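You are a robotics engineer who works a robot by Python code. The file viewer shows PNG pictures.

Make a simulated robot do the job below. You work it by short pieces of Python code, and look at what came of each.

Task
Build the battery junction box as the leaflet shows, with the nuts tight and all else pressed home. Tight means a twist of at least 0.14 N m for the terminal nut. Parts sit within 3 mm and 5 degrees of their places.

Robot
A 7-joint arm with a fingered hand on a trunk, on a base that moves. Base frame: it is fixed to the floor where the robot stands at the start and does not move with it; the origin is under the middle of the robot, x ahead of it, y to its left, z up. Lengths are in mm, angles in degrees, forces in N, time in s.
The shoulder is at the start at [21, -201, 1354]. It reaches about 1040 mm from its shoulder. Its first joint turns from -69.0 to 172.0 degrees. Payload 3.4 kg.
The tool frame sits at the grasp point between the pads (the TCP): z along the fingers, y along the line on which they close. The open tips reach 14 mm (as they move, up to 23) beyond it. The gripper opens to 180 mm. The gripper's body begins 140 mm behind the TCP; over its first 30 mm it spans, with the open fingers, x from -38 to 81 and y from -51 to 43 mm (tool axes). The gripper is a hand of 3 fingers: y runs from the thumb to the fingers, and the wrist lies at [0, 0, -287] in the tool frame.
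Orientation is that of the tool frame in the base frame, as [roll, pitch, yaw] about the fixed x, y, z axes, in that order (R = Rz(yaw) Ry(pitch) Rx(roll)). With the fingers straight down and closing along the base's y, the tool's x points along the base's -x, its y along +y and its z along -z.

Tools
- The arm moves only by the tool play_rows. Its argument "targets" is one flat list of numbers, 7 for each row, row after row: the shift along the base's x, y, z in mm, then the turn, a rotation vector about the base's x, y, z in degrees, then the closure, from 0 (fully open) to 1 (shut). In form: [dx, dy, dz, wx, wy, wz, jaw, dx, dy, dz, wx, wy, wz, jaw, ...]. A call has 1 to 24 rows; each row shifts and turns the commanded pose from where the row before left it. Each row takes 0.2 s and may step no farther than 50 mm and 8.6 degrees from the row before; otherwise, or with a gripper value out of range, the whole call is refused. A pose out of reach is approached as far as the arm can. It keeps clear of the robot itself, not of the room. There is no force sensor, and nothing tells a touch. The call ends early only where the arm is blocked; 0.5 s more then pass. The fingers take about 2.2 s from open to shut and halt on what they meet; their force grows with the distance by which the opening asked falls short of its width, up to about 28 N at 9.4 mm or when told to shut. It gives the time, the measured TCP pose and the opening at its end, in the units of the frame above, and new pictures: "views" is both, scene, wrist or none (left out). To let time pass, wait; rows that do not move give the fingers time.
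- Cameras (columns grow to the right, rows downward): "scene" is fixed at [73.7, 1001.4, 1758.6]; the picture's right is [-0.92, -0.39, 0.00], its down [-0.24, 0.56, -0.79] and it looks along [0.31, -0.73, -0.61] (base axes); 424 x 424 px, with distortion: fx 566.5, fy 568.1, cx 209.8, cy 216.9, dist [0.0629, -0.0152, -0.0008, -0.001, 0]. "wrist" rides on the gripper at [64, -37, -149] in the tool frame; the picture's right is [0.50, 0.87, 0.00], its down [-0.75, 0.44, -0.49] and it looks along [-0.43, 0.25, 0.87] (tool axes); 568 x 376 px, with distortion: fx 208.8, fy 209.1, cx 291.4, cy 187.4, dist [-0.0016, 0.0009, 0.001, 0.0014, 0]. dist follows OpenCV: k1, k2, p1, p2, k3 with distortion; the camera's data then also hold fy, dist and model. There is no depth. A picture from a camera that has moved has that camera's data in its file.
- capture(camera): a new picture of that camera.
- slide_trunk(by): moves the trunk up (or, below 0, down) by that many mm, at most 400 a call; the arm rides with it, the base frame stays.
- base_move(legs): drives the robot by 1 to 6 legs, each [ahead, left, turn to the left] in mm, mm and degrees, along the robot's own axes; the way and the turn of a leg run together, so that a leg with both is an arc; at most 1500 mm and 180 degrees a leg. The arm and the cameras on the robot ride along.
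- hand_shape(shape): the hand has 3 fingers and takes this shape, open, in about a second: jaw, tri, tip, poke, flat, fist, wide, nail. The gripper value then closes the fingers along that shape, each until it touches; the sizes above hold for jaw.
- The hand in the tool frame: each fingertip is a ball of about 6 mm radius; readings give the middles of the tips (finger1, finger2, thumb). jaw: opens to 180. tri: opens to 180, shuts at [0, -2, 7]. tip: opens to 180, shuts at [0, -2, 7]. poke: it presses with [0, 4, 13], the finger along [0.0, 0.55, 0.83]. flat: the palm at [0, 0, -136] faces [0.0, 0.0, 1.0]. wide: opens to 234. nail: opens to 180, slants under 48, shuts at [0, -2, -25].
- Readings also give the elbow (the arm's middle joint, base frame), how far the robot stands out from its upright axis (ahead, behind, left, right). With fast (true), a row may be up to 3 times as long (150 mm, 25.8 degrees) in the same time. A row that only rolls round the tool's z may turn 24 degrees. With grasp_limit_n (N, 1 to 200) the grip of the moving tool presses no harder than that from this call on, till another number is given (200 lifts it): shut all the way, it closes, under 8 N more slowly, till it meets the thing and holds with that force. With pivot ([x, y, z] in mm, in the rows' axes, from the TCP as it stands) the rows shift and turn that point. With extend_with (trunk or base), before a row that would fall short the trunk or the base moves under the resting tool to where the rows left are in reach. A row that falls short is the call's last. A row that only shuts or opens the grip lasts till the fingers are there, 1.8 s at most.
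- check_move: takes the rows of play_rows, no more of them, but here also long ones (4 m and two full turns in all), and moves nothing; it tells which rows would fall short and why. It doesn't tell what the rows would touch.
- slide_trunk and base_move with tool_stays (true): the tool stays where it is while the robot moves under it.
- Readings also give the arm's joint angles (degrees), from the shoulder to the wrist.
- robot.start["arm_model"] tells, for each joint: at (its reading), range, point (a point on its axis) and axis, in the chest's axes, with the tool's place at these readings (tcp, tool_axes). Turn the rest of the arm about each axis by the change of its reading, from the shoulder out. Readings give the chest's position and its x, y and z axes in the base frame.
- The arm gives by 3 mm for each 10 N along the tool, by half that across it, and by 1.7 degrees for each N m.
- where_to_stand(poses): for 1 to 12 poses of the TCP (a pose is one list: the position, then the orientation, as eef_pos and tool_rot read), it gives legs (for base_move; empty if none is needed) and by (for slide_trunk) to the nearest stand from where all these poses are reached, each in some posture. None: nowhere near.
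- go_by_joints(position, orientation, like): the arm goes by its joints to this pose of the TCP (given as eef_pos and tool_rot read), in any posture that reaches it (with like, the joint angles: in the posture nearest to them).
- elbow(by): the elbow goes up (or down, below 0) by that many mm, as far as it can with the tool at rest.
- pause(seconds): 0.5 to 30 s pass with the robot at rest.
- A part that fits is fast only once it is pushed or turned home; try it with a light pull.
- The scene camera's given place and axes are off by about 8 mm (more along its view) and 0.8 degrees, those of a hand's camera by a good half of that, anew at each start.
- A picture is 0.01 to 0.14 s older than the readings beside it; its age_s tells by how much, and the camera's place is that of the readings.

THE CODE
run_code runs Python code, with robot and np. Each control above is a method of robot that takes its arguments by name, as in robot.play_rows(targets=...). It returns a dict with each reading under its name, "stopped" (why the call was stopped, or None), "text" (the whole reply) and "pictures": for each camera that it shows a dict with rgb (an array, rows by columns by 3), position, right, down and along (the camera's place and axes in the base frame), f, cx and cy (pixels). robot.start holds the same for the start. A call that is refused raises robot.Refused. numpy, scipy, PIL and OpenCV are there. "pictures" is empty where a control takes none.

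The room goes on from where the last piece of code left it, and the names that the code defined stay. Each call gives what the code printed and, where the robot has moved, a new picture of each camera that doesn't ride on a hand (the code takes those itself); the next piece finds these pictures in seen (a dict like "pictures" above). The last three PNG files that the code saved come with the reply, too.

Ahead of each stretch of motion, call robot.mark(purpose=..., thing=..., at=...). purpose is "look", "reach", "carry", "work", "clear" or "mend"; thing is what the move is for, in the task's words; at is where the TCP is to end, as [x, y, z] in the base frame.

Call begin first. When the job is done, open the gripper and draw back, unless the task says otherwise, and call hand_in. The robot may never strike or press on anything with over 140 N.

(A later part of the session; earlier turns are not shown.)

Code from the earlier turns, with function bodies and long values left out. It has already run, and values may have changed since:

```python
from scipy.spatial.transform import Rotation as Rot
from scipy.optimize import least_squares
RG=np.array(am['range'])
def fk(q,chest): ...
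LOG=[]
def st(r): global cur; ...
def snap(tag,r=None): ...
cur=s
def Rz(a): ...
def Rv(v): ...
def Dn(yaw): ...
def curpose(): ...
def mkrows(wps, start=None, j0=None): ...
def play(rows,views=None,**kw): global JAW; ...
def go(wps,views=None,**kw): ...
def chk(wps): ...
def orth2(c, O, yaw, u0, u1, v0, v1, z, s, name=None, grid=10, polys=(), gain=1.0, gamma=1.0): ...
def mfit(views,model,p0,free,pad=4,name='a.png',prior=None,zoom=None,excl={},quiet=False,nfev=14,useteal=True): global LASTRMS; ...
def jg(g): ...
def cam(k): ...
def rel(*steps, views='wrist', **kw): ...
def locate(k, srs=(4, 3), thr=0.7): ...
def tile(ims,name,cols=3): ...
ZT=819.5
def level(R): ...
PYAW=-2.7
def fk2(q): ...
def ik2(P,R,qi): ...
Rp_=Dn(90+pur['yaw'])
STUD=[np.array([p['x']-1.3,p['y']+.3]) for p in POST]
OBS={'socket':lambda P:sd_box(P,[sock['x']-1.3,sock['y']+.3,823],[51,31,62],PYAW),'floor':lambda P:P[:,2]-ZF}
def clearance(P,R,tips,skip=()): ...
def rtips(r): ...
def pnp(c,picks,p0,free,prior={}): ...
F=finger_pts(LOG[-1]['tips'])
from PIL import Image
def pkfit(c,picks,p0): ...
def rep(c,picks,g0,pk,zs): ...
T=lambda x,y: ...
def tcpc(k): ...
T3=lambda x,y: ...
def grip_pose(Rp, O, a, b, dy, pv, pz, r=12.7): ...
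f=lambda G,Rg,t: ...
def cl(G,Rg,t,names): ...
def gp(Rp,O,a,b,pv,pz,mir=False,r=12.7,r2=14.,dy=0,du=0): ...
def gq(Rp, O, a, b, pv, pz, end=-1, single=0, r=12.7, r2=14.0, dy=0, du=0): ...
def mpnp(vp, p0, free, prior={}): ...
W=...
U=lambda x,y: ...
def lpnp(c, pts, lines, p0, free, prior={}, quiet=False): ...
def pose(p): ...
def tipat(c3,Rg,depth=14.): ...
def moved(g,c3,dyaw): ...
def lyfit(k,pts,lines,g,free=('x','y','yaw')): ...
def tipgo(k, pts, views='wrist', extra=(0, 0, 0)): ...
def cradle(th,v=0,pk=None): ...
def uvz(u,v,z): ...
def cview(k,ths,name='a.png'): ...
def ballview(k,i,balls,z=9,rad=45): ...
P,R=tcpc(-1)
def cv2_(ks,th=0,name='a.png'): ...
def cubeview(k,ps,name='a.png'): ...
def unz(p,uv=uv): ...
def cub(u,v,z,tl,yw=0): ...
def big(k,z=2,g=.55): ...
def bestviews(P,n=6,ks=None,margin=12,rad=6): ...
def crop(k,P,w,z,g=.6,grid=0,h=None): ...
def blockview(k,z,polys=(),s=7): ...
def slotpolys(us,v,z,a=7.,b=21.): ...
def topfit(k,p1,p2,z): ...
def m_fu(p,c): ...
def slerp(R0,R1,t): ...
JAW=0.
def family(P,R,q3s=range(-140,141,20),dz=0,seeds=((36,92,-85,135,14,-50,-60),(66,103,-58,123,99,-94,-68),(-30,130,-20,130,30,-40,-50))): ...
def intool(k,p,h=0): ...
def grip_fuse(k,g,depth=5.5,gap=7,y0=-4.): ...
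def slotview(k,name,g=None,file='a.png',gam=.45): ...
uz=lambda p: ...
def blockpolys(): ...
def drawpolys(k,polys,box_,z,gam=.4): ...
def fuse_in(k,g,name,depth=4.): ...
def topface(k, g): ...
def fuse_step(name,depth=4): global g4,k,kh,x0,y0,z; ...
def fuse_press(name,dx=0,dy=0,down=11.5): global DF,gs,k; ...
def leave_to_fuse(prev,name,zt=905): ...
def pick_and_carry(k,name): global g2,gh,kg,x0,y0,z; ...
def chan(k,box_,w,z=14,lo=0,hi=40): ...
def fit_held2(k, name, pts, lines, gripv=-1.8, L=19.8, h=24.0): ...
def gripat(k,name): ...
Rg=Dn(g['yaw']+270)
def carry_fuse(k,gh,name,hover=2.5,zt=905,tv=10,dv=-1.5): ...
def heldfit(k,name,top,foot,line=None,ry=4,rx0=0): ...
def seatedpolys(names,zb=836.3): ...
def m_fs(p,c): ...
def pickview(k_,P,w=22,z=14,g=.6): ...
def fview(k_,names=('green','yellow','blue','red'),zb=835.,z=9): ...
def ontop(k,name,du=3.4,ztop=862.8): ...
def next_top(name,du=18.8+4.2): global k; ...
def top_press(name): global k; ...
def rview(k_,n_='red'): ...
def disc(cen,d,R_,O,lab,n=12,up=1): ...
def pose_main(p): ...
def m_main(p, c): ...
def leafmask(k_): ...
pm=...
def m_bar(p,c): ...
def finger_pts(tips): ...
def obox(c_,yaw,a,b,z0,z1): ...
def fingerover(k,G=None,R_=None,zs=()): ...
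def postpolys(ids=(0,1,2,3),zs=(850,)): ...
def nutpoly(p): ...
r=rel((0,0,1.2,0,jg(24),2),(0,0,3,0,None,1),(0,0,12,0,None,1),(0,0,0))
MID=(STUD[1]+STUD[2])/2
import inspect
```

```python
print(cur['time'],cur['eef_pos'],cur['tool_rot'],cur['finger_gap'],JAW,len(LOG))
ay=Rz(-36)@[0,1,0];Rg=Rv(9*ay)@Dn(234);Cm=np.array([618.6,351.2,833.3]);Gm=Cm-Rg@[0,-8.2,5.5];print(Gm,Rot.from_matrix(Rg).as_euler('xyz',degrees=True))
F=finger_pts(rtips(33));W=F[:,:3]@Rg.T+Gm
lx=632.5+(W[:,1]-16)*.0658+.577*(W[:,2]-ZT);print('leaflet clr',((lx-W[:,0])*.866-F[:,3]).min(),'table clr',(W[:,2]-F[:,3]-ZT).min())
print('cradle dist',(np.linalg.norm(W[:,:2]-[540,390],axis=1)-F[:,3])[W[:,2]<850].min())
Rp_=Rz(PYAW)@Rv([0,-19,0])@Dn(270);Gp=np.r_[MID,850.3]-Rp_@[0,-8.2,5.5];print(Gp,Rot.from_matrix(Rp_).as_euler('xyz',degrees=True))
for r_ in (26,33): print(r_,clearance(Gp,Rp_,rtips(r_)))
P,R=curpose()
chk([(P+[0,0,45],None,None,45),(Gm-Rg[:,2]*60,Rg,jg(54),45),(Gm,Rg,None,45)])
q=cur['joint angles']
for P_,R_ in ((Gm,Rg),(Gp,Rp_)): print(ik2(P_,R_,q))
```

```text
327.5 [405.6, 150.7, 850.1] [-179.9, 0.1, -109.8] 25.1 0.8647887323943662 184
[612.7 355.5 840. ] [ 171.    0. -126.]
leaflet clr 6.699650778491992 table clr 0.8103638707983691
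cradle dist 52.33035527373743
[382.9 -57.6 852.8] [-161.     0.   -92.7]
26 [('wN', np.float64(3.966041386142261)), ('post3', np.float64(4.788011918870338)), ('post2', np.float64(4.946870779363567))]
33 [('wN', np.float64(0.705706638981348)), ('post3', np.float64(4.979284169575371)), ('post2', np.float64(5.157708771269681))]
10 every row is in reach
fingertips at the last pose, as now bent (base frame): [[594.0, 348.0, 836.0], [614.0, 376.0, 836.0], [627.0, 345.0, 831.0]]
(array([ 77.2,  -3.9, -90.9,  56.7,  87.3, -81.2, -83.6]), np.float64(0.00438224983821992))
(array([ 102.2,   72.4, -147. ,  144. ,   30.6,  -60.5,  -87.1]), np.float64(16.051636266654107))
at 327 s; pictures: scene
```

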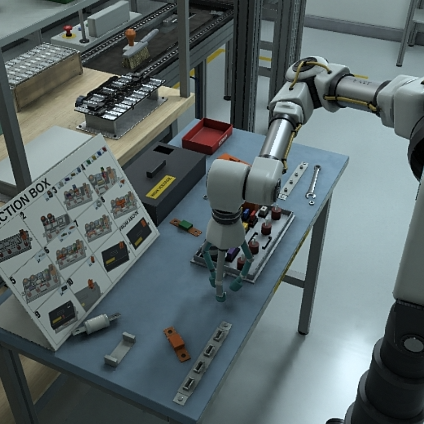

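```python
am=robot.start['arm_model'];print([ (j['range']) for j in am['joints']] if 'joints' in am else am)
print(cur['chest position'],cur['chest axes'],cur['elbow'] if 'elbow' in cur else list(cur))
def ik3(P,R,qi,sh=(0,0,0)): return ik2(np.array(P)-np.array(sh,float),R,qi)
q0=[85,50,-104,125,75,-77,-110]
for sh in ((0,0,0),(0,0,80),(0,0,140),(-80,0,0),(-80,-60,0),(-100,-100,0)):
    print(sh)
    for nm,P_,R_ in (('fuse place',Gp,Rp_),('fuse hover',Gp+[0,0,70],Rp_),('bus pick',[442,322,835],Dn(230)),('bus pick b',[442,322,835],Dn(140)),('post4',[387,-170,870],Dn(267)),('post4 b',[387,-170,870],Dn(150))):
        q_,e=ik3(P_,R_,q0,sh);print('   ',nm,q_,round(e,1))
```

```text
{'at': [66.73, 103.72, -58.33, 123.05, 98.99, -94.49, -68.87], 'range': [[-66.0, 170.0], [-23.0, 147.0], [-147.0, 147.0], [2.0, 144.0], [-164.0, 164.0], [-115.0, 115.0], [-172.0, 172.0]], 'point': [[18.7, -117.5, 1.3], [18.7, -192.4, 1.8], [-6.4, -304.5, 13.3], [-34.1, -572.4, 45.2], [82.6, -561.0, 59.5], [331.0, -535.7, 79.3], [331.3, -536.4, 24.3]], 'axis': [[0.0, -1.0, 0.0063], [-0.3942, -0.0058, -0.919], [-0.218, -0.9709, 0.0996], [-0.1332, 0.1307, 0.9824], [0.9293, 0.361, 0.078], [0.3611, -0.9324, 0.014], [0.0047, -0.0132, -0.9999]], 'slides': [False, False, False, False, False, False, False], 'tcp': [332.4, -539.5, -207.9], 'tool_axes': [[-1.0, -0.0006, -0.0047], [-0.0006, 0.9999, -0.0132], [0.0047, -0.0132, -0.9999]]}
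[8.3, 200.1, 1280.3] [[0.9998, 0.0043, -0.0219], [-0.0042, 1.0, 0.0035], [0.0219, -0.0034, 0.9998]] [343.9, -201.3, 1205.4]
(0, 0, 0)
    fuse place [  14.4   -9.6  -67.1  144.     3.2  -82.8 -172. ] 23.1
    fuse hover [  28.6  -15.1  -62.7  144.    15.6 -101.1 -172. ] 51.6
    bus pick [  87.6  -23.  -140.5  125.1   38.4  -57.7  -86.6] 88.2
    bus pick b [  87.6  -23.  -140.5  125.1   38.4  -57.7    3.4] 88.2
    post4 [  41.7   27.3  -86.7  134.2   47.3  -64.6 -169.5] 0.0
    post4 b [ 32.5  24.6 -75.9 134.2  46.3 -67.8 -53.5] 0.0
(0, 0, 80)
    fuse place [  30.4   14.7 -105.4  139.4   -3.   -54.8 -146.6] 0.0
    fuse hover [  12.4   -9.2  -67.3  144.     1.5  -80.6 -172. ] 17.5
    bus pick [  78.3  -23.  -141.8  119.8   28.7  -53.7  -89.7] 95.2
    bus pick b [  78.3  -23.  -141.8  119.8   28.7  -53.7    0.3] 95.2
    post4 [  40.6   22.6  -96.3  128.    38.   -57.8 -169.9] 0.0
    post4 b [ 27.8  18.  -80.4 127.8  36.  -63.4 -55.7] 0.0
(0, 0, 140)
    fuse place [  28.9   10.6 -109.1  130.8   -8.5  -49.1 -146.3] 0.0
    fuse hover [  30.8   15.3 -104.7  140.7   -2.   -55.7 -146.7] 0.0
    bus pick [  72.1  -23.  -142.6  115.    22.4  -49.3  -92.1] 103.5
    bus pick b [  72.1  -23.  -142.6  115.    22.4  -49.3   -2.1] 103.5
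    post4 [  40.7   18.5 -102.9  121.6   32.6  -52.6 -170.4] 0.0
    post4 b [ 26.7  13.  -84.8 121.3  29.9 -59.4 -57.7] 0.0
(-80, 0, 0)
    fuse place [  50.4   12.9 -105.1  138.2   15.8  -62.7 -152.1] 0.0
    fuse hover [  57.6   15.3 -101.3  143.5   26.2  -69.1 -151.7] 0.0
    bus pick [  90.3  -23.  -139.9  116.8   41.4  -53.3  -94.3] 102.9
    bus pick b [  90.3  -23.  -139.9  116.8   41.4  -53.3   -4.3] 102.9
    post4 [  85.3   20.3 -128.2  121.1   52.6  -61.9 -172. ] 0.1
    post4 b [ 53.8  14.4 -90.4 120.8  46.5 -73.9 -58.3] 0.0
(-80, -60, 0)
    fuse place [  55.7    4.3 -111.4  138.7   12.9  -70.1 -146.5] 0.0
    fuse hover [  58.6    3.8 -102.5  144.    22.3  -79.4 -147.1] 0.0
    bus pick [  89.3  -23.  -140.3  118.3   38.7  -48.3  -92.2] 144.7
    bus pick b [  89.3  -23.  -140.3  118.3   38.7  -48.3   -2.2] 144.7
    post4 [  64.8   11.8 -104.   124.4   46.4  -73.1 -166.1] 0.0
    post4 b [ 58.9   9.7 -96.5 124.3  44.7 -76.4 -50.2] 0.0
(-100, -100, 0)
    fuse place [  61.9   -2.3 -116.6  135.1   13.5  -72.8 -143.6] 0.0
    fuse hover [  70.9   -0.8 -114.9  140.4   23.8  -78.4 -141.2] 0.0
    bus pick [  89.1  -23.  -140.5  117.4   37.4  -44.   -92.4] 177.6
    bus pick b [  89.1  -23.  -140.5  117.4   37.4  -44.    -2.4] 177.7
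    post4 [  69.9    6.  -108.6  122.3   45.8  -74.8 -162.4] 0.0
    post4 b [  65.1    4.3 -102.5  122.2   44.1  -77.8  -46.4] 0.0
at 327 s; pictures: none, as the robot has not moved
```

```python
def follow(wps,q=None,start=None,sh=(0,0,0),quiet=False):
    q=np.array(cur['joint angles'] if q is None else q,float);P,R=curpose() if start is None else start;s0=np.zeros(3) if start is None else np.array(sh,float)
    for nm,P2,R2,*s2 in wps:
        s1=np.array(s2[0],float) if s2 else s0
        n=int(max(2,np.linalg.norm(np.array(P2)-P)/15,np.linalg.norm(s1-s0)/15,np.degrees(Rot.from_matrix(R2@R.T).magnitude())/5));em=0
        for t in np.linspace(0,1,n+1)[1:]:
            q,e=ik2(P+(np.array(P2)-P)*t-(s0+(s1-s0)*t),slerp(R,R2,t),q);em=max(em,e)
        if not quiet: print('  %-12s'%nm,q.round(0),'err %.1f'%em)
        P,R,s0=np.array(P2,float),R2,s1
    return q
for sh in ((0,0,100),(0,0,140),(-90,0,30)):
    print(sh)
    follow([('pick',Gm,Rg),('lift',Gm+[0,0,100],Rg,sh),('hover',Gp+[0,0,70],Rp_),('place',Gp,Rp_),('up',Gp+[0,0,70],Rp_),('bus',[442,322,835],Dn(230)),('p12',[396,19,890],Dn(267)),('shunt',[593,-37,835],Dn(255)),('p34',[389,-135,890],Dn(267))])
```

```text
(0, 0, 100)
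  pick         [  93.  -23. -138.  106.   52.  -44. -109.] err 146.6
  lift         [  93.  -23. -138.  106.   52.  -44. -109.] err 146.6
  hover        [   9.   -9.  -68.  144.   -2.  -77. -172.] err 135.3
  place        [  30.   13. -107.  137.   -5.  -53. -147.] err 0.0
  up           [   9.   -9.  -68.  144.   -2.  -77. -172.] err 5.4
  bus          [  76.  -23. -142.  118.   26.  -52.  -91.] err 97.6
  p12          [  57.    0. -114.  133.   29.  -74. -148.] err 86.2
  shunt        [  72.  -13. -120.   90.   39.  -62. -160.] err 0.0
  p34          [  44.   19.  -99.  130.   36.  -61. -166.] err 0.0
(0, 0, 140)
  pick         [  93.  -23. -138.  106.   52.  -44. -109.] err 146.6
  lift         [  89.  -23. -139.  105.   48.  -41. -110.] err 152.0
  hover        [  31.   15. -105.  141.   -2.  -56. -147.] err 140.6
  place        [  29.   11. -109.  131.   -8.  -49. -146.] err 0.0
  up           [  31.   15. -105.  141.   -2.  -56. -147.] err 0.0
  bus          [  72.  -23. -143.  115.   22.  -49.  -92.] err 103.5
  p12          [  54.   -1. -115.  128.   25.  -70. -149.] err 92.0
  shunt        [  70.  -15. -121.   85.   37.  -58. -162.] err 0.0
  p34          [  43.   16. -103.  126.   32.  -58. -166.] err 0.0
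(-90, 0, 30)
  pick         [  93.  -23. -138.  106.   52.  -44. -109.] err 146.6
  lift         [ 100.  -23. -137.  101.   59.  -43. -115.] err 176.5
  hover        [  56.   14. -104.  140.   22.  -66. -153.] err 164.9
  place        [  50.   11. -108.  134.   13.  -60. -153.] err 0.0
  up           [  56.   14. -104.  140.   22.  -66. -153.] err 0.0
  bus          [  87.  -23. -140.  114.   38.  -51.  -96.] err 108.4
  p12          [  74.   -4. -116.  123.   43.  -77. -152.] err 97.2
  shunt        [  85.  -22. -123.   72.   47.  -65. -169.] err 0.0
  p34          [  64.   12. -104.  120.   46.  -71. -170.] err 0.0
at 327 s; pictures: none, as the robot has not moved
```

```python
def ikm(P,R,qi,wc=0.):
    CA=np.array(cur['chest axes']).T;p=CA.T@(np.array(P)-cur['chest position']);Rl=CA.T@R;qi=np.clip(np.array(qi,float),RG[:,0]+.01,RG[:,1]-.01)
    def f(q):
        P_,Rq,_=fk(q,np.zeros(3));return np.r_[P_-p,np.degrees(Rot.from_matrix(Rq@Rl.T).as_rotvec())*5,(q-qi)*.03]
    r=least_squares(f,qi,bounds=(RG[:,0],RG[:,1]),max_nfev=30);return r.x,np.linalg.norm(r.fun[:6])
def follow(wps,q=None,start=None,sh=(0,0,0),quiet=False):
    q=np.array(cur['joint angles'] if q is None else q,float);P,R=curpose() if start is None else start;s0=np.array(sh,float)
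    for nm,P2,R2,*s2 in wps:
        s1=np.array(s2[0],float) if s2 else s0
        n=int(max(2,np.linalg.norm(np.array(P2)-P)/25,np.linalg.norm(s1-s0)/25,np.degrees(Rot.from_matrix(R2@R.T).magnitude())/8));em=0
        for t in np.linspace(0,1,n+1)[1:]:
            q,e=ikm(P+(np.array(P2)-P)*t-(s0+(s1-s0)*t),slerp(R,R2,t),q);em=max(em,e)
        if not quiet: print('  %-12s'%nm,q.round(0),'err %.1f'%em)
        P,R,s0=np.array(P2,float),R2,s1
    return q
print(fk2(np.array(cur['joint angles']))[0],cur['joint angles'])
for sh in ((0,0,100),(0,0,140),(-90,0,30)):
    print(sh)
    follow([('pick',Gm,Rg),('lift',Gm+[0,0,100],Rg,sh),('hover',Gp+[0,0,70],Rp_),('place',Gp,Rp_),('up',Gp+[0,0,70],Rp_),('bus',[442,322,835],Dn(230)),('p12',[396,19,890],Dn(267)),('shunt',[593,-37,835],Dn(255)),('p34',[389,-135,890],Dn(267))])
```

```text
[ 363.  -256.7 1009.1] [79.0, 37.4, -103.2, 130.4, 68.9, -81.2, -64.1]
(0, 0, 100)
  pick         [  93.  -23. -138.  106.   52.  -44. -109.] err 146.6
  lift         [  93.  -23. -138.  106.   52.  -44. -109.] err 146.6
  hover        [  74.   22. -147.  144.    3.  -50. -137.] err 127.1
  place        [  65.   18. -147.  136.   -6.  -46. -133.] err 0.0
  up           [  74.   22. -147.  144.    3.  -50. -137.] err 9.4
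  bus          [  76.  -23. -142.  118.   26.  -52.  -91.] err 97.6
  p12          [  83.    4. -144.  133.   34.  -59. -139.] err 78.7
  shunt        [  85.  -11. -140.   90.   48.  -52. -156.] err 0.0
  p34          [  83.   23. -143.  130.   39.  -51. -160.] err 0.0
(0, 0, 140)
  pick         [  93.  -23. -138.  106.   52.  -44. -109.] err 146.6
  lift         [  89.  -23. -139.  105.   48.  -41. -110.] err 152.0
  hover        [  69.   20. -147.  141.   -3.  -48. -134.] err 132.4
  place        [  61.   15. -147.  131.  -10.  -43. -131.] err 0.0
  up           [  66.   20. -145.  141.   -3.  -49. -135.] err 0.0
  bus          [  72.  -23. -143.  115.   22.  -49.  -92.] err 103.5
  p12          [  79.    2. -146.  129.   30.  -56. -140.] err 84.4
  shunt        [  82.  -14. -140.   85.   47.  -49. -158.] err 0.0
  p34          [  79.   20. -145.  126.   35.  -47. -160.] err 0.0
(-90, 0, 30)
  pick         [  93.  -23. -138.  106.   52.  -44. -109.] err 146.6
  lift         [ 100.  -23. -137.  101.   59.  -43. -115.] err 176.5
  hover        [  94.   18. -147.  140.   24.  -54. -143.] err 156.4
  place        [  84.   15. -147.  134.   15.  -49. -141.] err 0.0
  up           [  91.   18. -143.  140.   24.  -55. -144.] err 0.0
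  bus          [  87.  -23. -140.  114.   38.  -51.  -96.] err 108.4
  p12          [  95.   -1. -140.  123.   50.  -63. -148.] err 89.8
  shunt        [  94.  -20. -138.   72.   57.  -58. -167.] err 0.0
  p34          [  94.   16. -140.  121.   52.  -59. -167.] err 0.0
at 327 s; pictures: none, as the robot has not moved
```

```python
q0=np.array(robot.start['arm_model']['at'],float)
print(fk2(np.array(cur['joint angles']))[0],cur['eef_pos'])
for sh in ((0,0,100),(-90,0,0),(-90,-80,0)):
    print(sh)
    follow([('pick',Gm,Rg),('lift',Gm+[0,0,100],Rg),('hover',Gp+[0,0,70],Rp_,sh),('place',Gp,Rp_),('up',Gp+[0,0,70],Rp_),('bus',[442,322,835],Dn(230)),('p12',[396,19,890],Dn(267)),('shunt',[593,-37,835],Dn(255)),('p34',[389,-135,890],Dn(267))])
```

```text
[404.4 155.5 850.9] [405.6, 150.7, 850.1]
(0, 0, 100)
  pick         [ 78.  -4. -92.  57.  88. -81. -84.] err 0.0
  lift         [ 85.  -1. -88.  63.  93. -87. -79.] err 0.0
  hover        [  69.   76. -116.  144.   26.  -67.  -92.] err 0.0
  place        [  63.   71. -119.  134.   17.  -61.  -86.] err 0.0
  up           [  69.   76. -116.  144.   26.  -67.  -92.] err 0.0
  bus          [ 62.  11. -98.  98.  59. -82. -48.] err 0.0
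  p12          [  70.   57. -105.  131.   59.  -74.  -97.] err 0.0
  shunt        [  71.   42.  -99.   89.   74.  -67. -114.] err 0.0
  p34          [  70.   76. -104.  128.   63.  -67. -119.] err 0.0
(-90, 0, 0)
  pick         [ 78.  -4. -92.  57.  88. -81. -84.] err 0.0
  lift         [ 85.  -1. -88.  63.  93. -87. -79.] err 0.0
  hover        [  82.   73. -103.  140.   53.  -74. -103.] err 0.0
  place        [  75.   70. -107.  135.   42.  -67. -100.] err 0.0
  up           [  82.   73. -102.  140.   53.  -74. -103.] err 0.0
  bus          [ 74.   9. -94.  91.  73. -84. -56.] err 0.0
  p12          [  80.   53.  -95.  123.   77.  -82. -106.] err 0.0
  shunt        [  78.   35.  -93.   73.   83.  -77. -125.] err 0.0
  p34          [  80.   71.  -94.  120.   79.  -79. -126.] err 0.0
(-90, -80, 0)
  pick         [ 78.  -4. -92.  57.  88. -81. -84.] err 0.0
  lift         [ 85.  -1. -88.  63.  93. -87. -79.] err 0.0
  hover        [  84.   60. -104.  141.   52.  -79.  -91.] err 0.0
  place        [  76.   58. -109.  136.   41.  -74.  -89.] err 0.0
  up           [  84.   60. -104.  141.   52.  -79.  -91.] err 0.0
  bus          [ 74.  -3. -94.  78.  74. -84. -57.] err 0.0
  p12          [ 80.  43. -94. 121.  77. -84. -97.] err 0.0
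  shunt        [  78.   28.  -93.   73.   82.  -78. -118.] err 0.0
  p34          [  80.   63.  -94.  124.   78.  -81. -115.] err 0.0
at 327 s; pictures: none, as the robot has not moved
```

```python
robot.mark(purpose='reach',thing='main fuse',at=[float(x) for x in Gm])
P,R=curpose();H=Gm-Rg[:,2]*50
r=go([(P+[3,3,22],None,None,45),(P+[30,32,45],slerp(R,Rg,.15),jg(30),45),(H,Rg,jg(56),45)],views='wrist')
snap('main hover',r);k=len(LOG)-1;big(k).save('b.png')
p1=mfit([cam(k)],m_main,dict(pm,z=833.3),['x','y','yaw','roll'],name='a.png')
```

```text
t 329.8 pos [620.1, 350.4, 891.2] rot [170.8, 0.1, -126.0] gap 55.7 stop None q [81.1, -2.7, -89.6, 59.2, 90.0, -84.3, -82.4]
   tips [[29.6, 16.6, 7.3], [-30.5, 16.5, 8.4], [-0.7, -34.6, 6.5]]
pic 184 main hover [ 629.2  261.9 1033.7]
x=616.38(0.09) y=350.22(0.09) yaw=-36.45(0.15) roll=35.49(0.81) rms 7.51
at 330 s; pictures: scene, b.png, a.png
```

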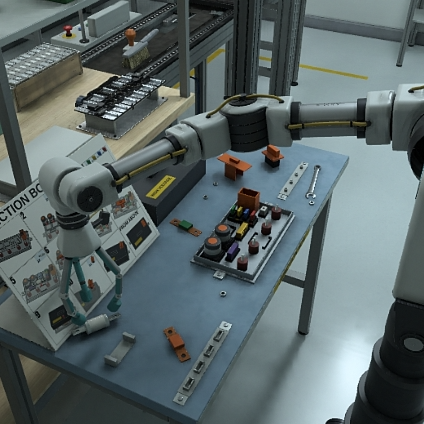

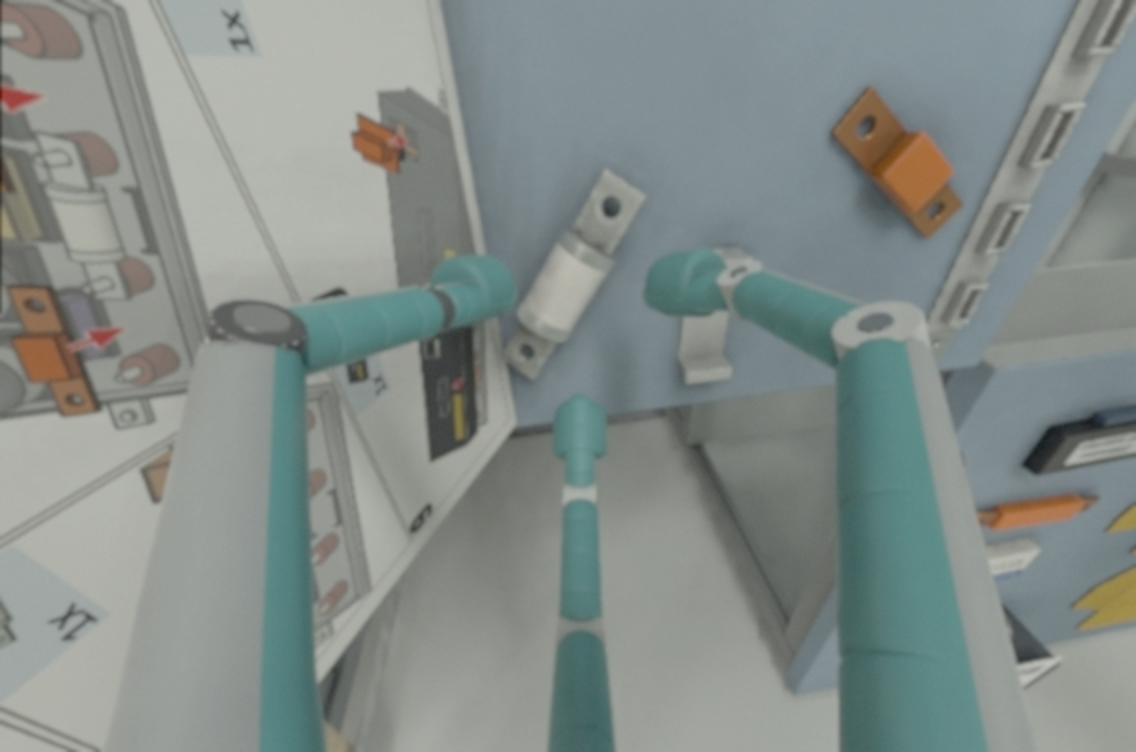

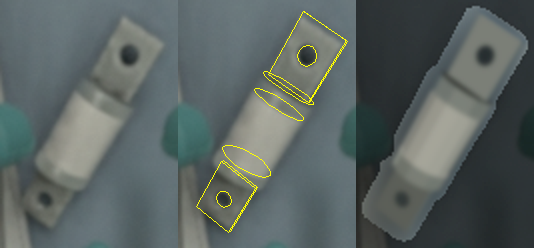

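```python
p1=mfit([cam(k)],m_main,p1,['x','y','z','yaw','roll','w','e','L','D'],name='a.png',zoom=5)
ks=[b[1] for b in bestviews([618,351,835],12)];print(bestviews([618,351,835],12))
tile([crop(j,[618,351,835],36,5) for j in ks[:6]]+[crop('S',[618,351,835],30,6)],'b.png',4)
```

```text
x=616.56(0.12) y=350.22(0.20) z=832.33(0.53) yaw=-36.44(0.15) roll=37.42(1.16) w=21.32(0.30) e=11.09(0.17) L=50.57(0.25) D=27.92(0.42) rms 6.71
[(207, 184, (np.int64(282), np.int64(144))), (209, 31, (np.int64(119), np.int64(233))), (209, 32, (np.int64(119), np.int64(233))), (209, 33, (np.int64(119), np.int64(233))), (221, 34, (np.int64(106), np.int64(71))), (236, 7, (np.int64(330), np.int64(246))), (236, 8, (np.int64(333), np.int64(247))), (240, 126, (np.int64(138), np.int64(282))), (240, 182, (np.int64(79), np.int64(296))), (248, 20, (np.int64(116), np.int64(298))), (251, 181, (np.int64(87), np.int64(287))), (251, 183, (np.int64(88), np.int64(286)))]
at 330 s; pictures: a.png, b.png
```

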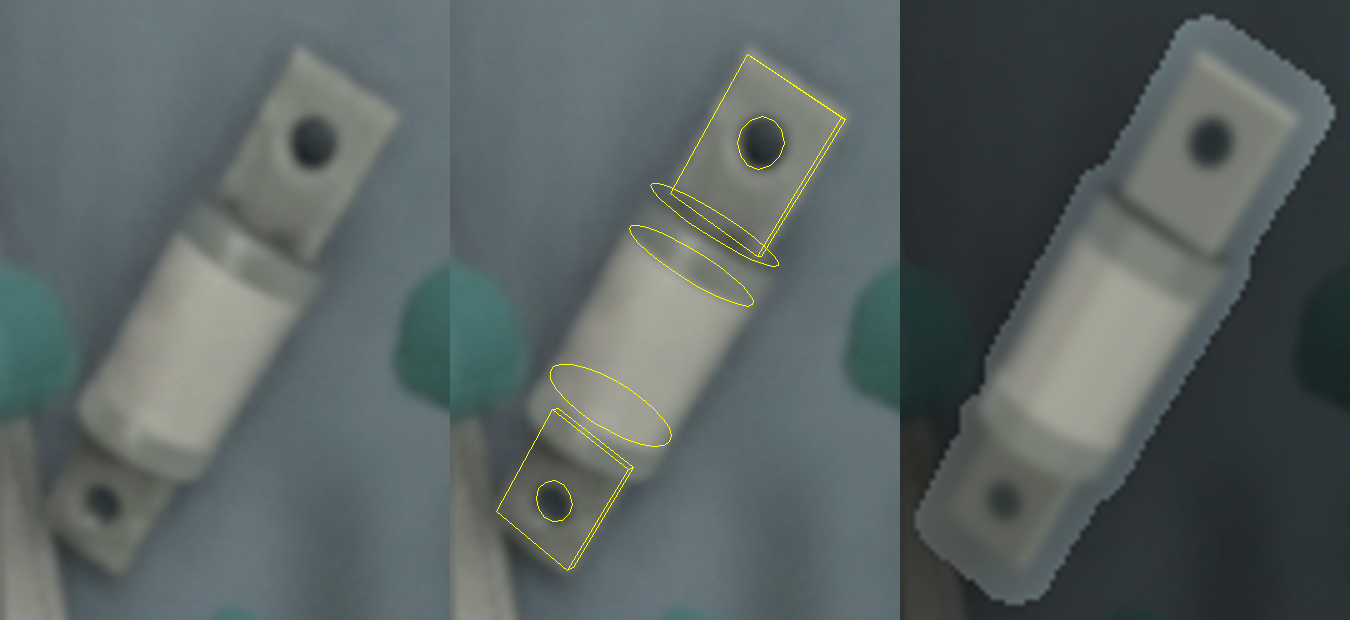

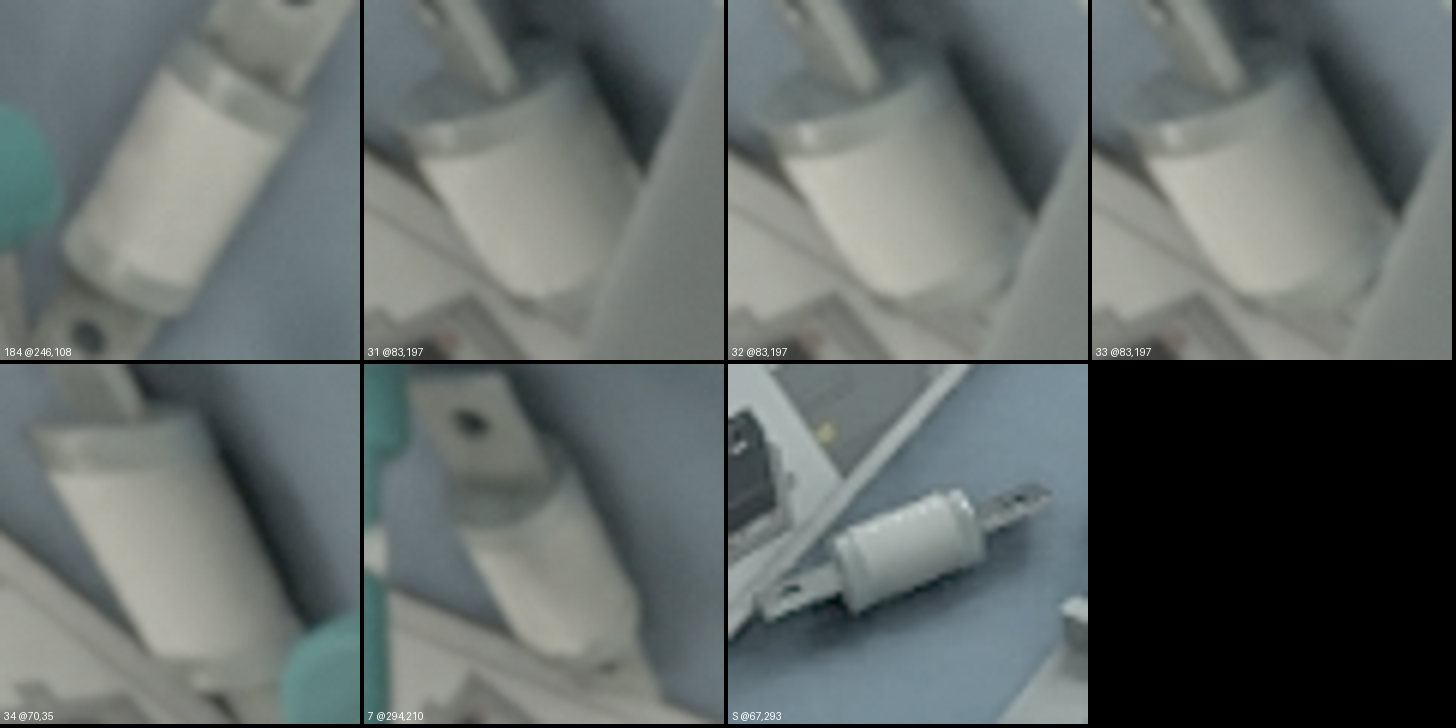

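```python
pm=dict(p1,z=833.1,roll=30,D=27.4)
ay=Rz(-36.4)@[0,1,0];Rg=Rv(9*ay)@Dn(233.6);Gm=np.array([pm['x'],pm['y'],pm['z']])-Rg@[0,-8.0,5.8]
P,R=tcpc(k);d=Gm-P;w=Rot.from_matrix(Rg@R.T).as_rotvec(degrees=True);print(d,w)
dz=Rg[:,2]*14
r=rel((*(d-dz),w),(*dz,0,jg(53)));snap('main down',r);k=len(LOG)-1;big(k).save('b.png')
p1=mfit([cam(k)],m_main,pm,['x','y','z','yaw'],name='a.png',zoom=4)
P,R=tcpc(k);print(R.T@(np.array([p1['x'],p1['y'],p1['z']])-P))
```

```text
[ -7.2   5.2 -52. ] [-0.2 -0.1 -0.4]
t 331.1 pos [612.4, 355.3, 839.5] rot [171.3, -0.1, -126.4] gap 52.5 stop None q [77.9, -4.2, -93.0, 57.1, 88.5, -80.0, -82.3]
   tips [[29.3, 15.5, 8.4], [-29.0, 15.4, 8.1], [0.0, -32.7, 6.6]]
pic 185 main down [622.2 269.  981.3]
x=619.09(0.06) y=350.95(0.09) z=833.33(0.22) yaw=-36.55(0.10) rms 8.21
[-0.5 -8.7  4.3]
at 331 s; pictures: scene, b.png, a.png
```

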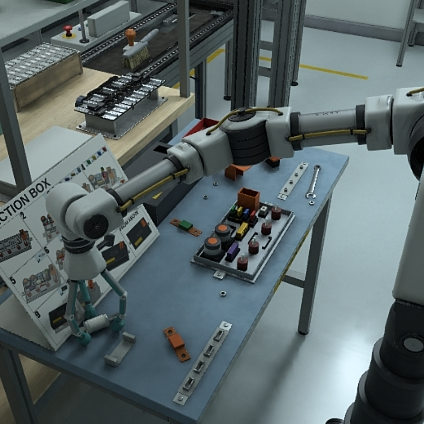

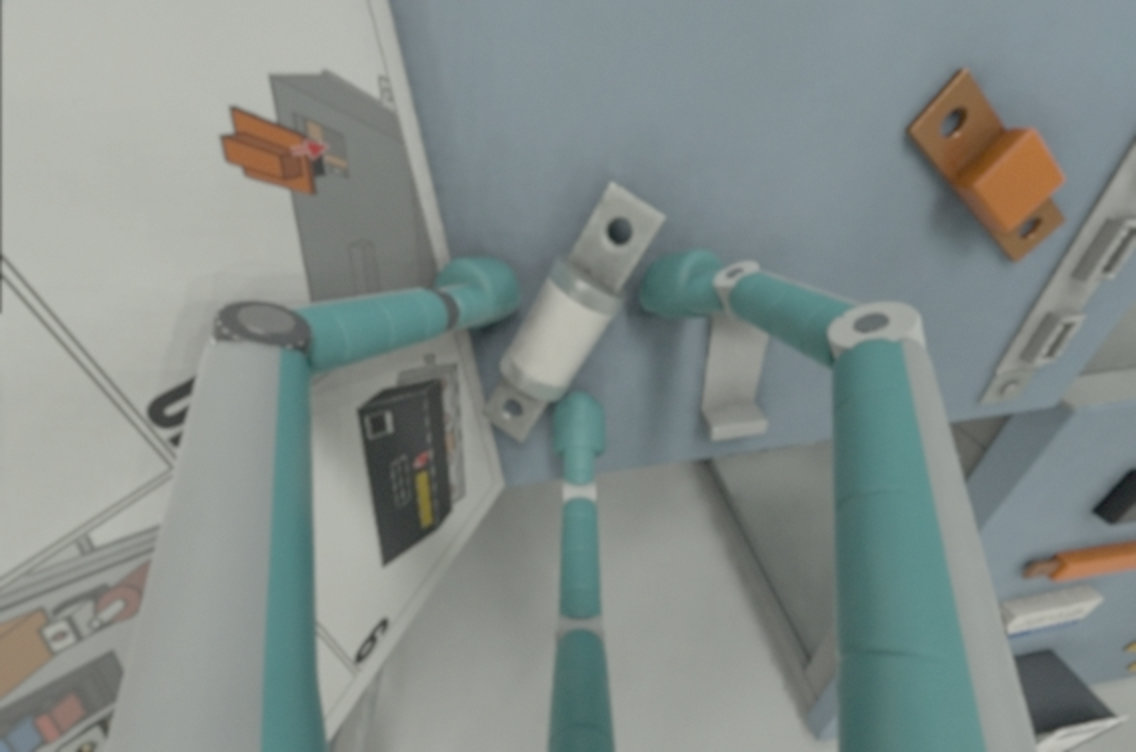

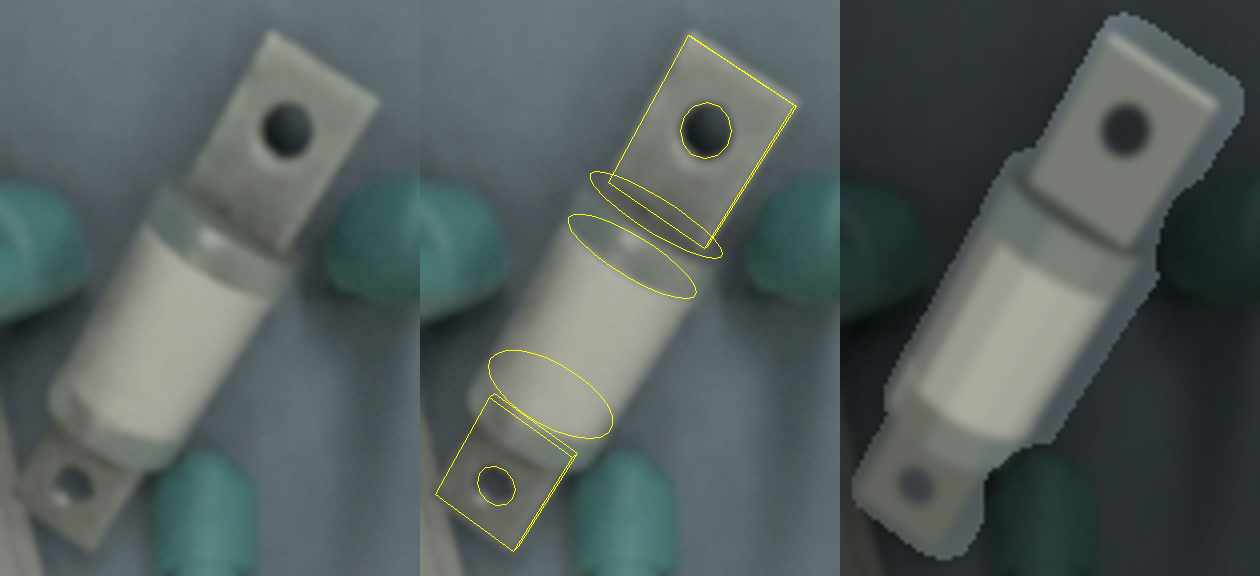

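```python
r=rel((0,0,.4,0,jg(44),1),(0,0,0,0,jg(34),1),grasp_limit_n=8);snap('main grip',r);k=len(LOG)-1;big(k).save('b.png')
p2=mfit([cam(k)],m_main,p1,['x','y','z','yaw','roll','rx'],name='a.png',zoom=4)
P,R=tcpc(k);print(R.T@(np.array([p2['x'],p2['y'],p2['z']])-P))
```

```text
t 333.7 pos [612.0, 355.2, 839.3] rot [171.2, 0.0, -126.5] gap 34.4 stop None q [77.8, -4.1, -92.9, 57.2, 88.6, -80.0, -82.3]
   tips [[16.7, 11.8, 6.4], [-17.2, 10.8, 7.0], [-0.7, -27.0, 8.8]]
pic 186 main grip [622.  268.8 980.9]
x=618.76(0.08) y=351.64(0.10) z=832.57(0.22) yaw=-37.34(0.13) roll=31.57(0.67) rx=-0.41(0.23) rms 8.43
[-0.8 -8.3  5. ]
at 334 s; pictures: scene, b.png, a.png
```

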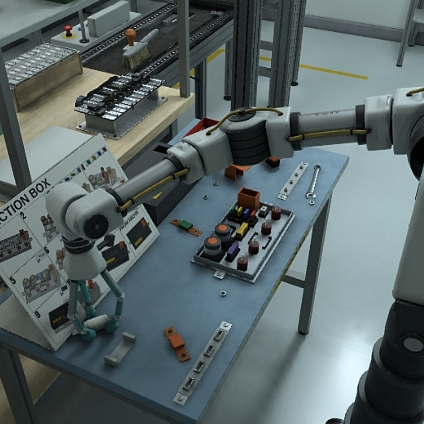

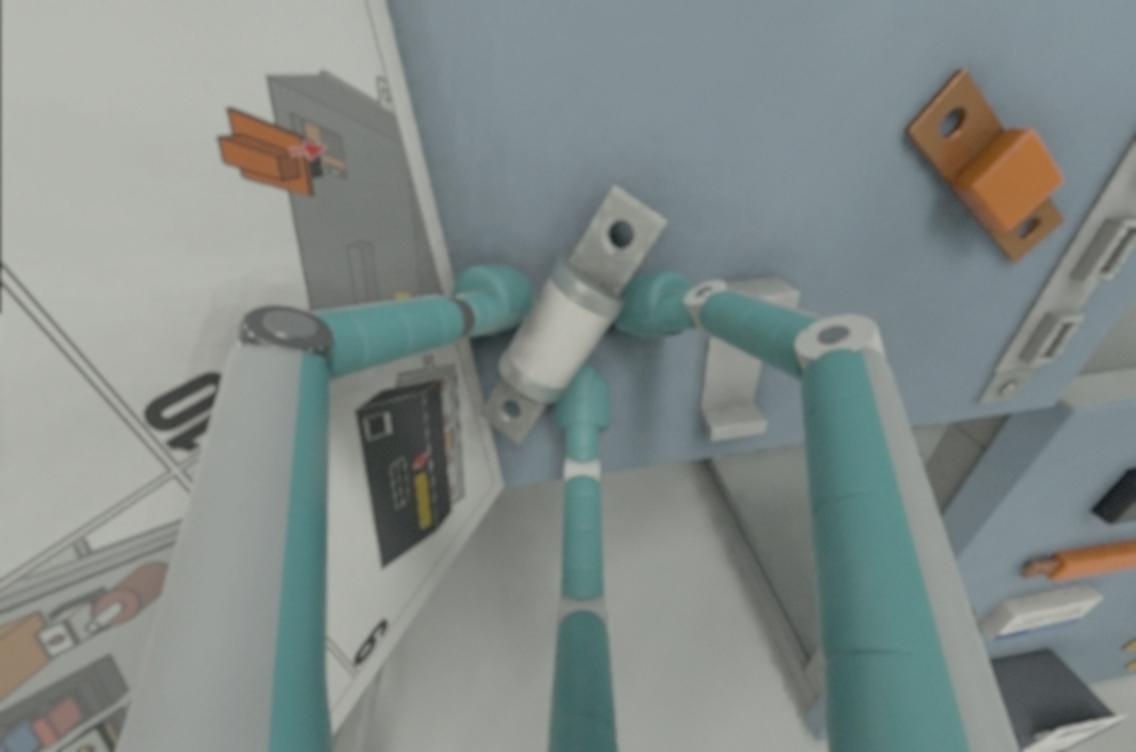

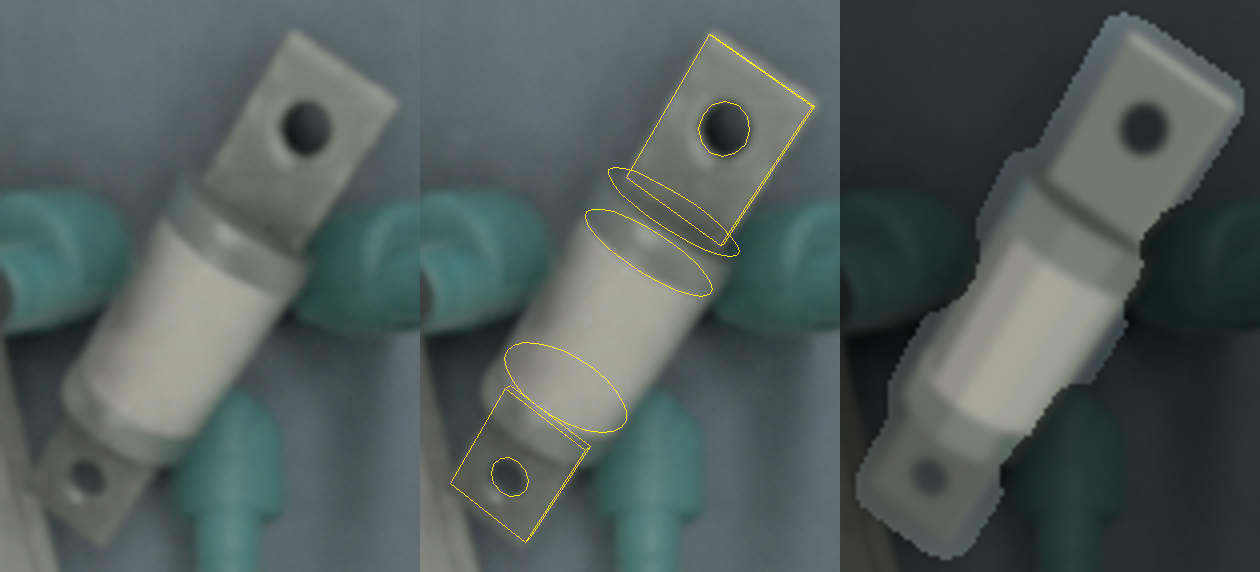

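```python
robot.mark(purpose='carry',thing='main fuse',at=[float(x) for x in Gp])
r=rel((0,0,0,0,jg(29),1),(-1,0,8,0,None,1),(-3,0,14,0,None,1),grasp_limit_n=8);snap('main lift',r);k=len(LOG)-1;big(k).save('b.png')
p3=mfit([cam(k)],m_main,dict(p2,x=p2['x']-4,z=p2['z']+22),['x','y','z','yaw','roll','rx'],name='a.png',zoom=4)
P,R=tcpc(k);print(R.T@(np.array([p3['x'],p3['y'],p3['z']])-P))
```

```text
t 335.1 pos [609.3, 354.7, 860.7] rot [171.2, 0.0, -126.5] gap 31.3 stop None q [79.3, -2.7, -91.8, 60.7, 88.9, -81.6, -80.2]
   tips [[11.5, 11.2, 5.3], [-9.8, 10.1, 5.5], [-0.1, -26.0, 7.0]]
pic 187 main lift [ 618.7  268.7 1003.5]
x=615.44(0.08) y=351.16(0.12) z=856.16(0.23) yaw=-36.05(0.14) roll=35.17(0.63) rx=0.28(0.26) rms 9.13
[-0.5 -8.3  4. ]
at 335 s; pictures: scene, b.png, a.png
```

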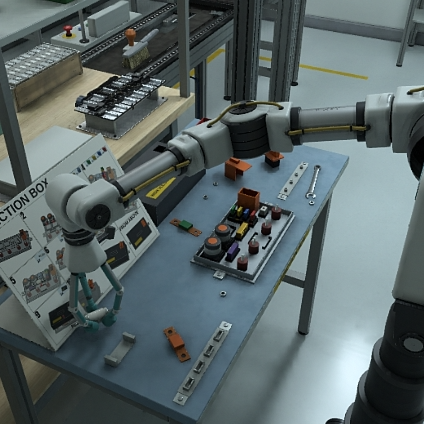

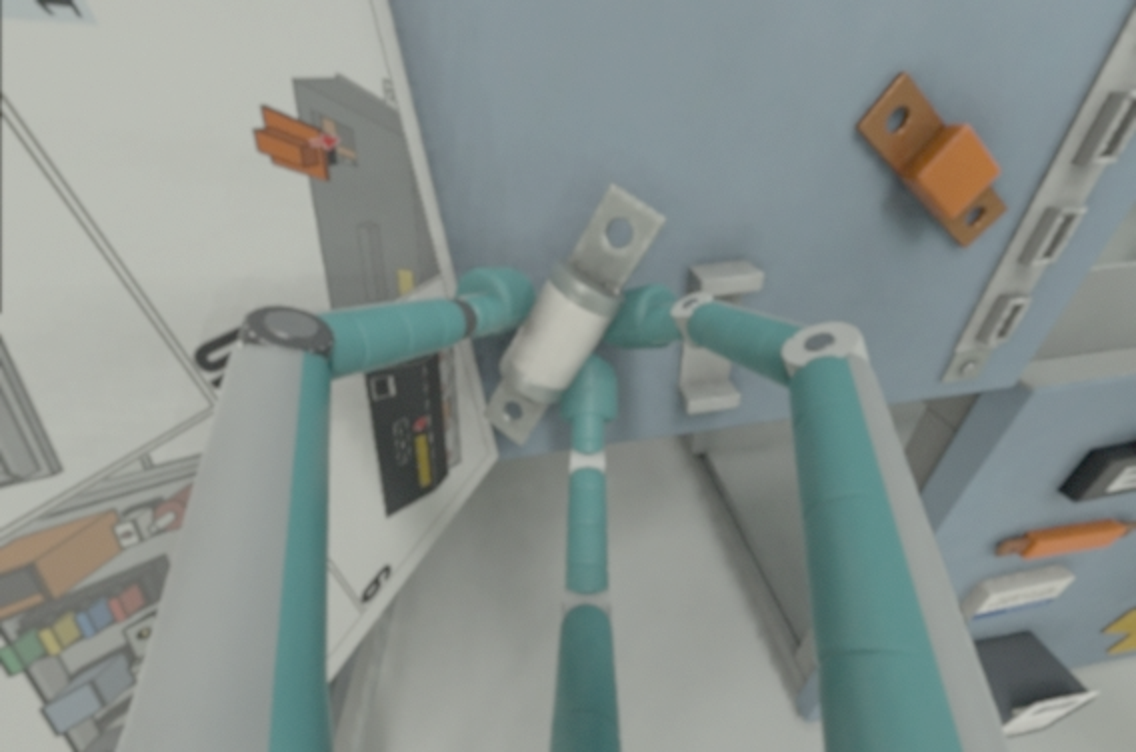

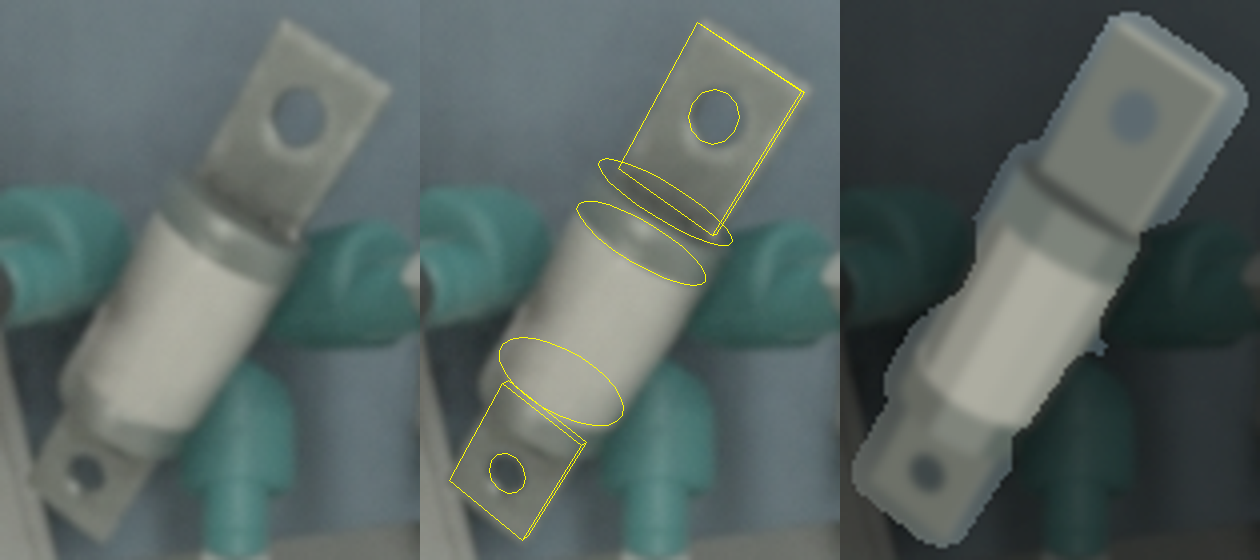

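```python
pmh=dict(p3,roll=32.5,rx=0)
P,R=tcpc(k);Rp,O=pose_main(pmh);TM_R=R.T@Rp;TM_O=R.T@(O-P)
def main_pose(c,roll=0,rx=0,yaw=-2.8):
    Rt=Rz(yaw)@Rv([rx,0,0])@Rv([0,roll,0]);Rg=Rt@TM_R.T;return np.array(c,float)-Rg@TM_O,Rg
Gp,Rp_=main_pose(np.r_[MID,850.3],2.5);print(Gp,Rot.from_matrix(Rp_).as_euler('xyz',degrees=True))
print(clearance(Gp,Rp_,np.array(cur['fingertips'])),clearance(Gp,Rp_,rtips(29)))
r=robot.slide_trunk(by=110);st(r);print(r['chest position'])
follow([('hover',Gp+[0,0,55],Rp_),('place',Gp,Rp_)])
chk([(Gp+[3,8,62],Rp_,None,45),(Gp+[0,0,34],Rp_,None,45)])
```

```text
[383.2 -58.1 851. ] [-158.8    0.2  -93.2]
[('wN', np.float64(4.844477281894615)), ('floor', np.float64(8.604088536588439)), ('post3', np.float64(10.952875257885584))] [('wN', np.float64(1.416203284696846)), ('post2', np.float64(4.203144238767481)), ('post3', np.float64(4.21183950626025))]
t 337.2 pos [608.6, 356.3, 970.7] rot [171.2, 0.0, -126.5] gap 31.6 stop None q [65.5, -6.7, -67.7, 57.2, 64.6, -95.4, -85.2]
   tips [[9.9, 10.7, 4.2], [-9.2, 10.0, 4.7], [-0.4, -24.8, 7.4]]
[5.2, 203.9, 1392.4]
  hover        [ 30.  74. -81. 140.  19. -68. -97.] err 0.0
  place        [ 27.  70. -83. 132.  13. -64. -95.] err 0.0
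12 every row is in reach
fingertips at the last pose, as now bent (base frame): [[375.0, -68.0, 877.0], [376.0, -49.0, 877.0], [409.0, -60.0, 888.0]]
at 337 s; pictures: scene
```

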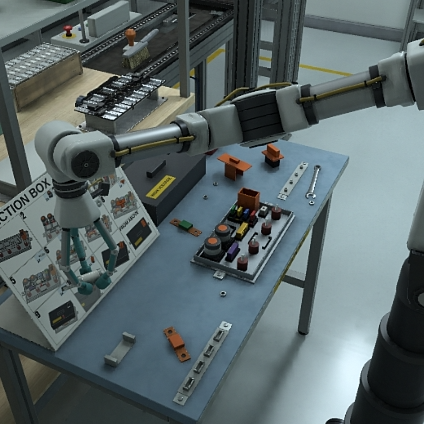

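```python
snap('main high');k=len(LOG)-1
def main_now(k):
    P,R=tcpc(k);Rp=R@TM_R;O=P+R@TM_O;yaw=np.degrees(np.arctan2(-Rp[0,1],Rp[1,1]));A=Rz(-yaw)@Rp;rx=np.degrees(np.arctan2(A[2,1],A[1,1]));A=Rv([-rx,0,0])@A
    return dict(pmh,x=O[0],y=O[1],z=O[2],yaw=yaw,rx=rx,roll=np.degrees(np.arctan2(A[0,2],A[0,0])))
p4=mfit([cam(k)],m_main,main_now(k),['x','y','z','yaw','roll','rx'],name='c.png',zoom=3)
P,R=tcpc(k);io=R.T@(np.array([p4['x'],p4['y'],p4['z']])-P);print(io)
if np.linalg.norm(io-TM_O)<2.5:
    r=go([(Gp+[3,8,62],Rp_,None,45),(Gp+[0,0,36],Rp_,None,26)],views='wrist');snap('main over studs',r);k=len(LOG)-1;big(k).save('b.png');locate(k)
    p5=mfit([cam(k)],m_main,main_now(k),['x','y','z','yaw','roll','rx'],name='a.png',zoom=4)
```

```text
pic 188 main high [ 618.1  269.4 1113.4]
x=614.46(0.04) y=351.91(0.08) z=967.18(0.19) yaw=-37.02(0.08) roll=40.66(0.32) rx=1.65(0.17) rms 12.30
[-0.3 -7.8  2.9]
t 340.4 pos [382.7, -59.7, 886.9] rot [-159.0, 0.0, -93.4] gap 31.0 stop None q [29.4, 71.2, -81.6, 137.6, 17.3, -69.5, -96.1]
   tips [[9.9, 10.7, 4.2], [-9.3, 9.9, 5.3], [-0.4, -24.8, 7.4]]
pic 189 main over studs [ 359.6 -122.4 1040.4]
locate 189 [0.98, -0.19, -0.32, -0.02, -0.04, 0.05] hole1:0.5 hole2:0.4 bh1:0.1 pk3:0.0 slot1:0.3 lf0:0.2 lf1:0.2 lf8:0.4 pc9:0.2 stud1:0.5 cornerLN:0.2
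x=390.35(0.08) y=-60.71(0.08) z=889.72(0.23) yaw=-3.45(0.10) roll=-5.58(0.54) rx=-0.26(0.22) rms 11.38
at 340 s; pictures: scene, c.png, b.png, a.png
```

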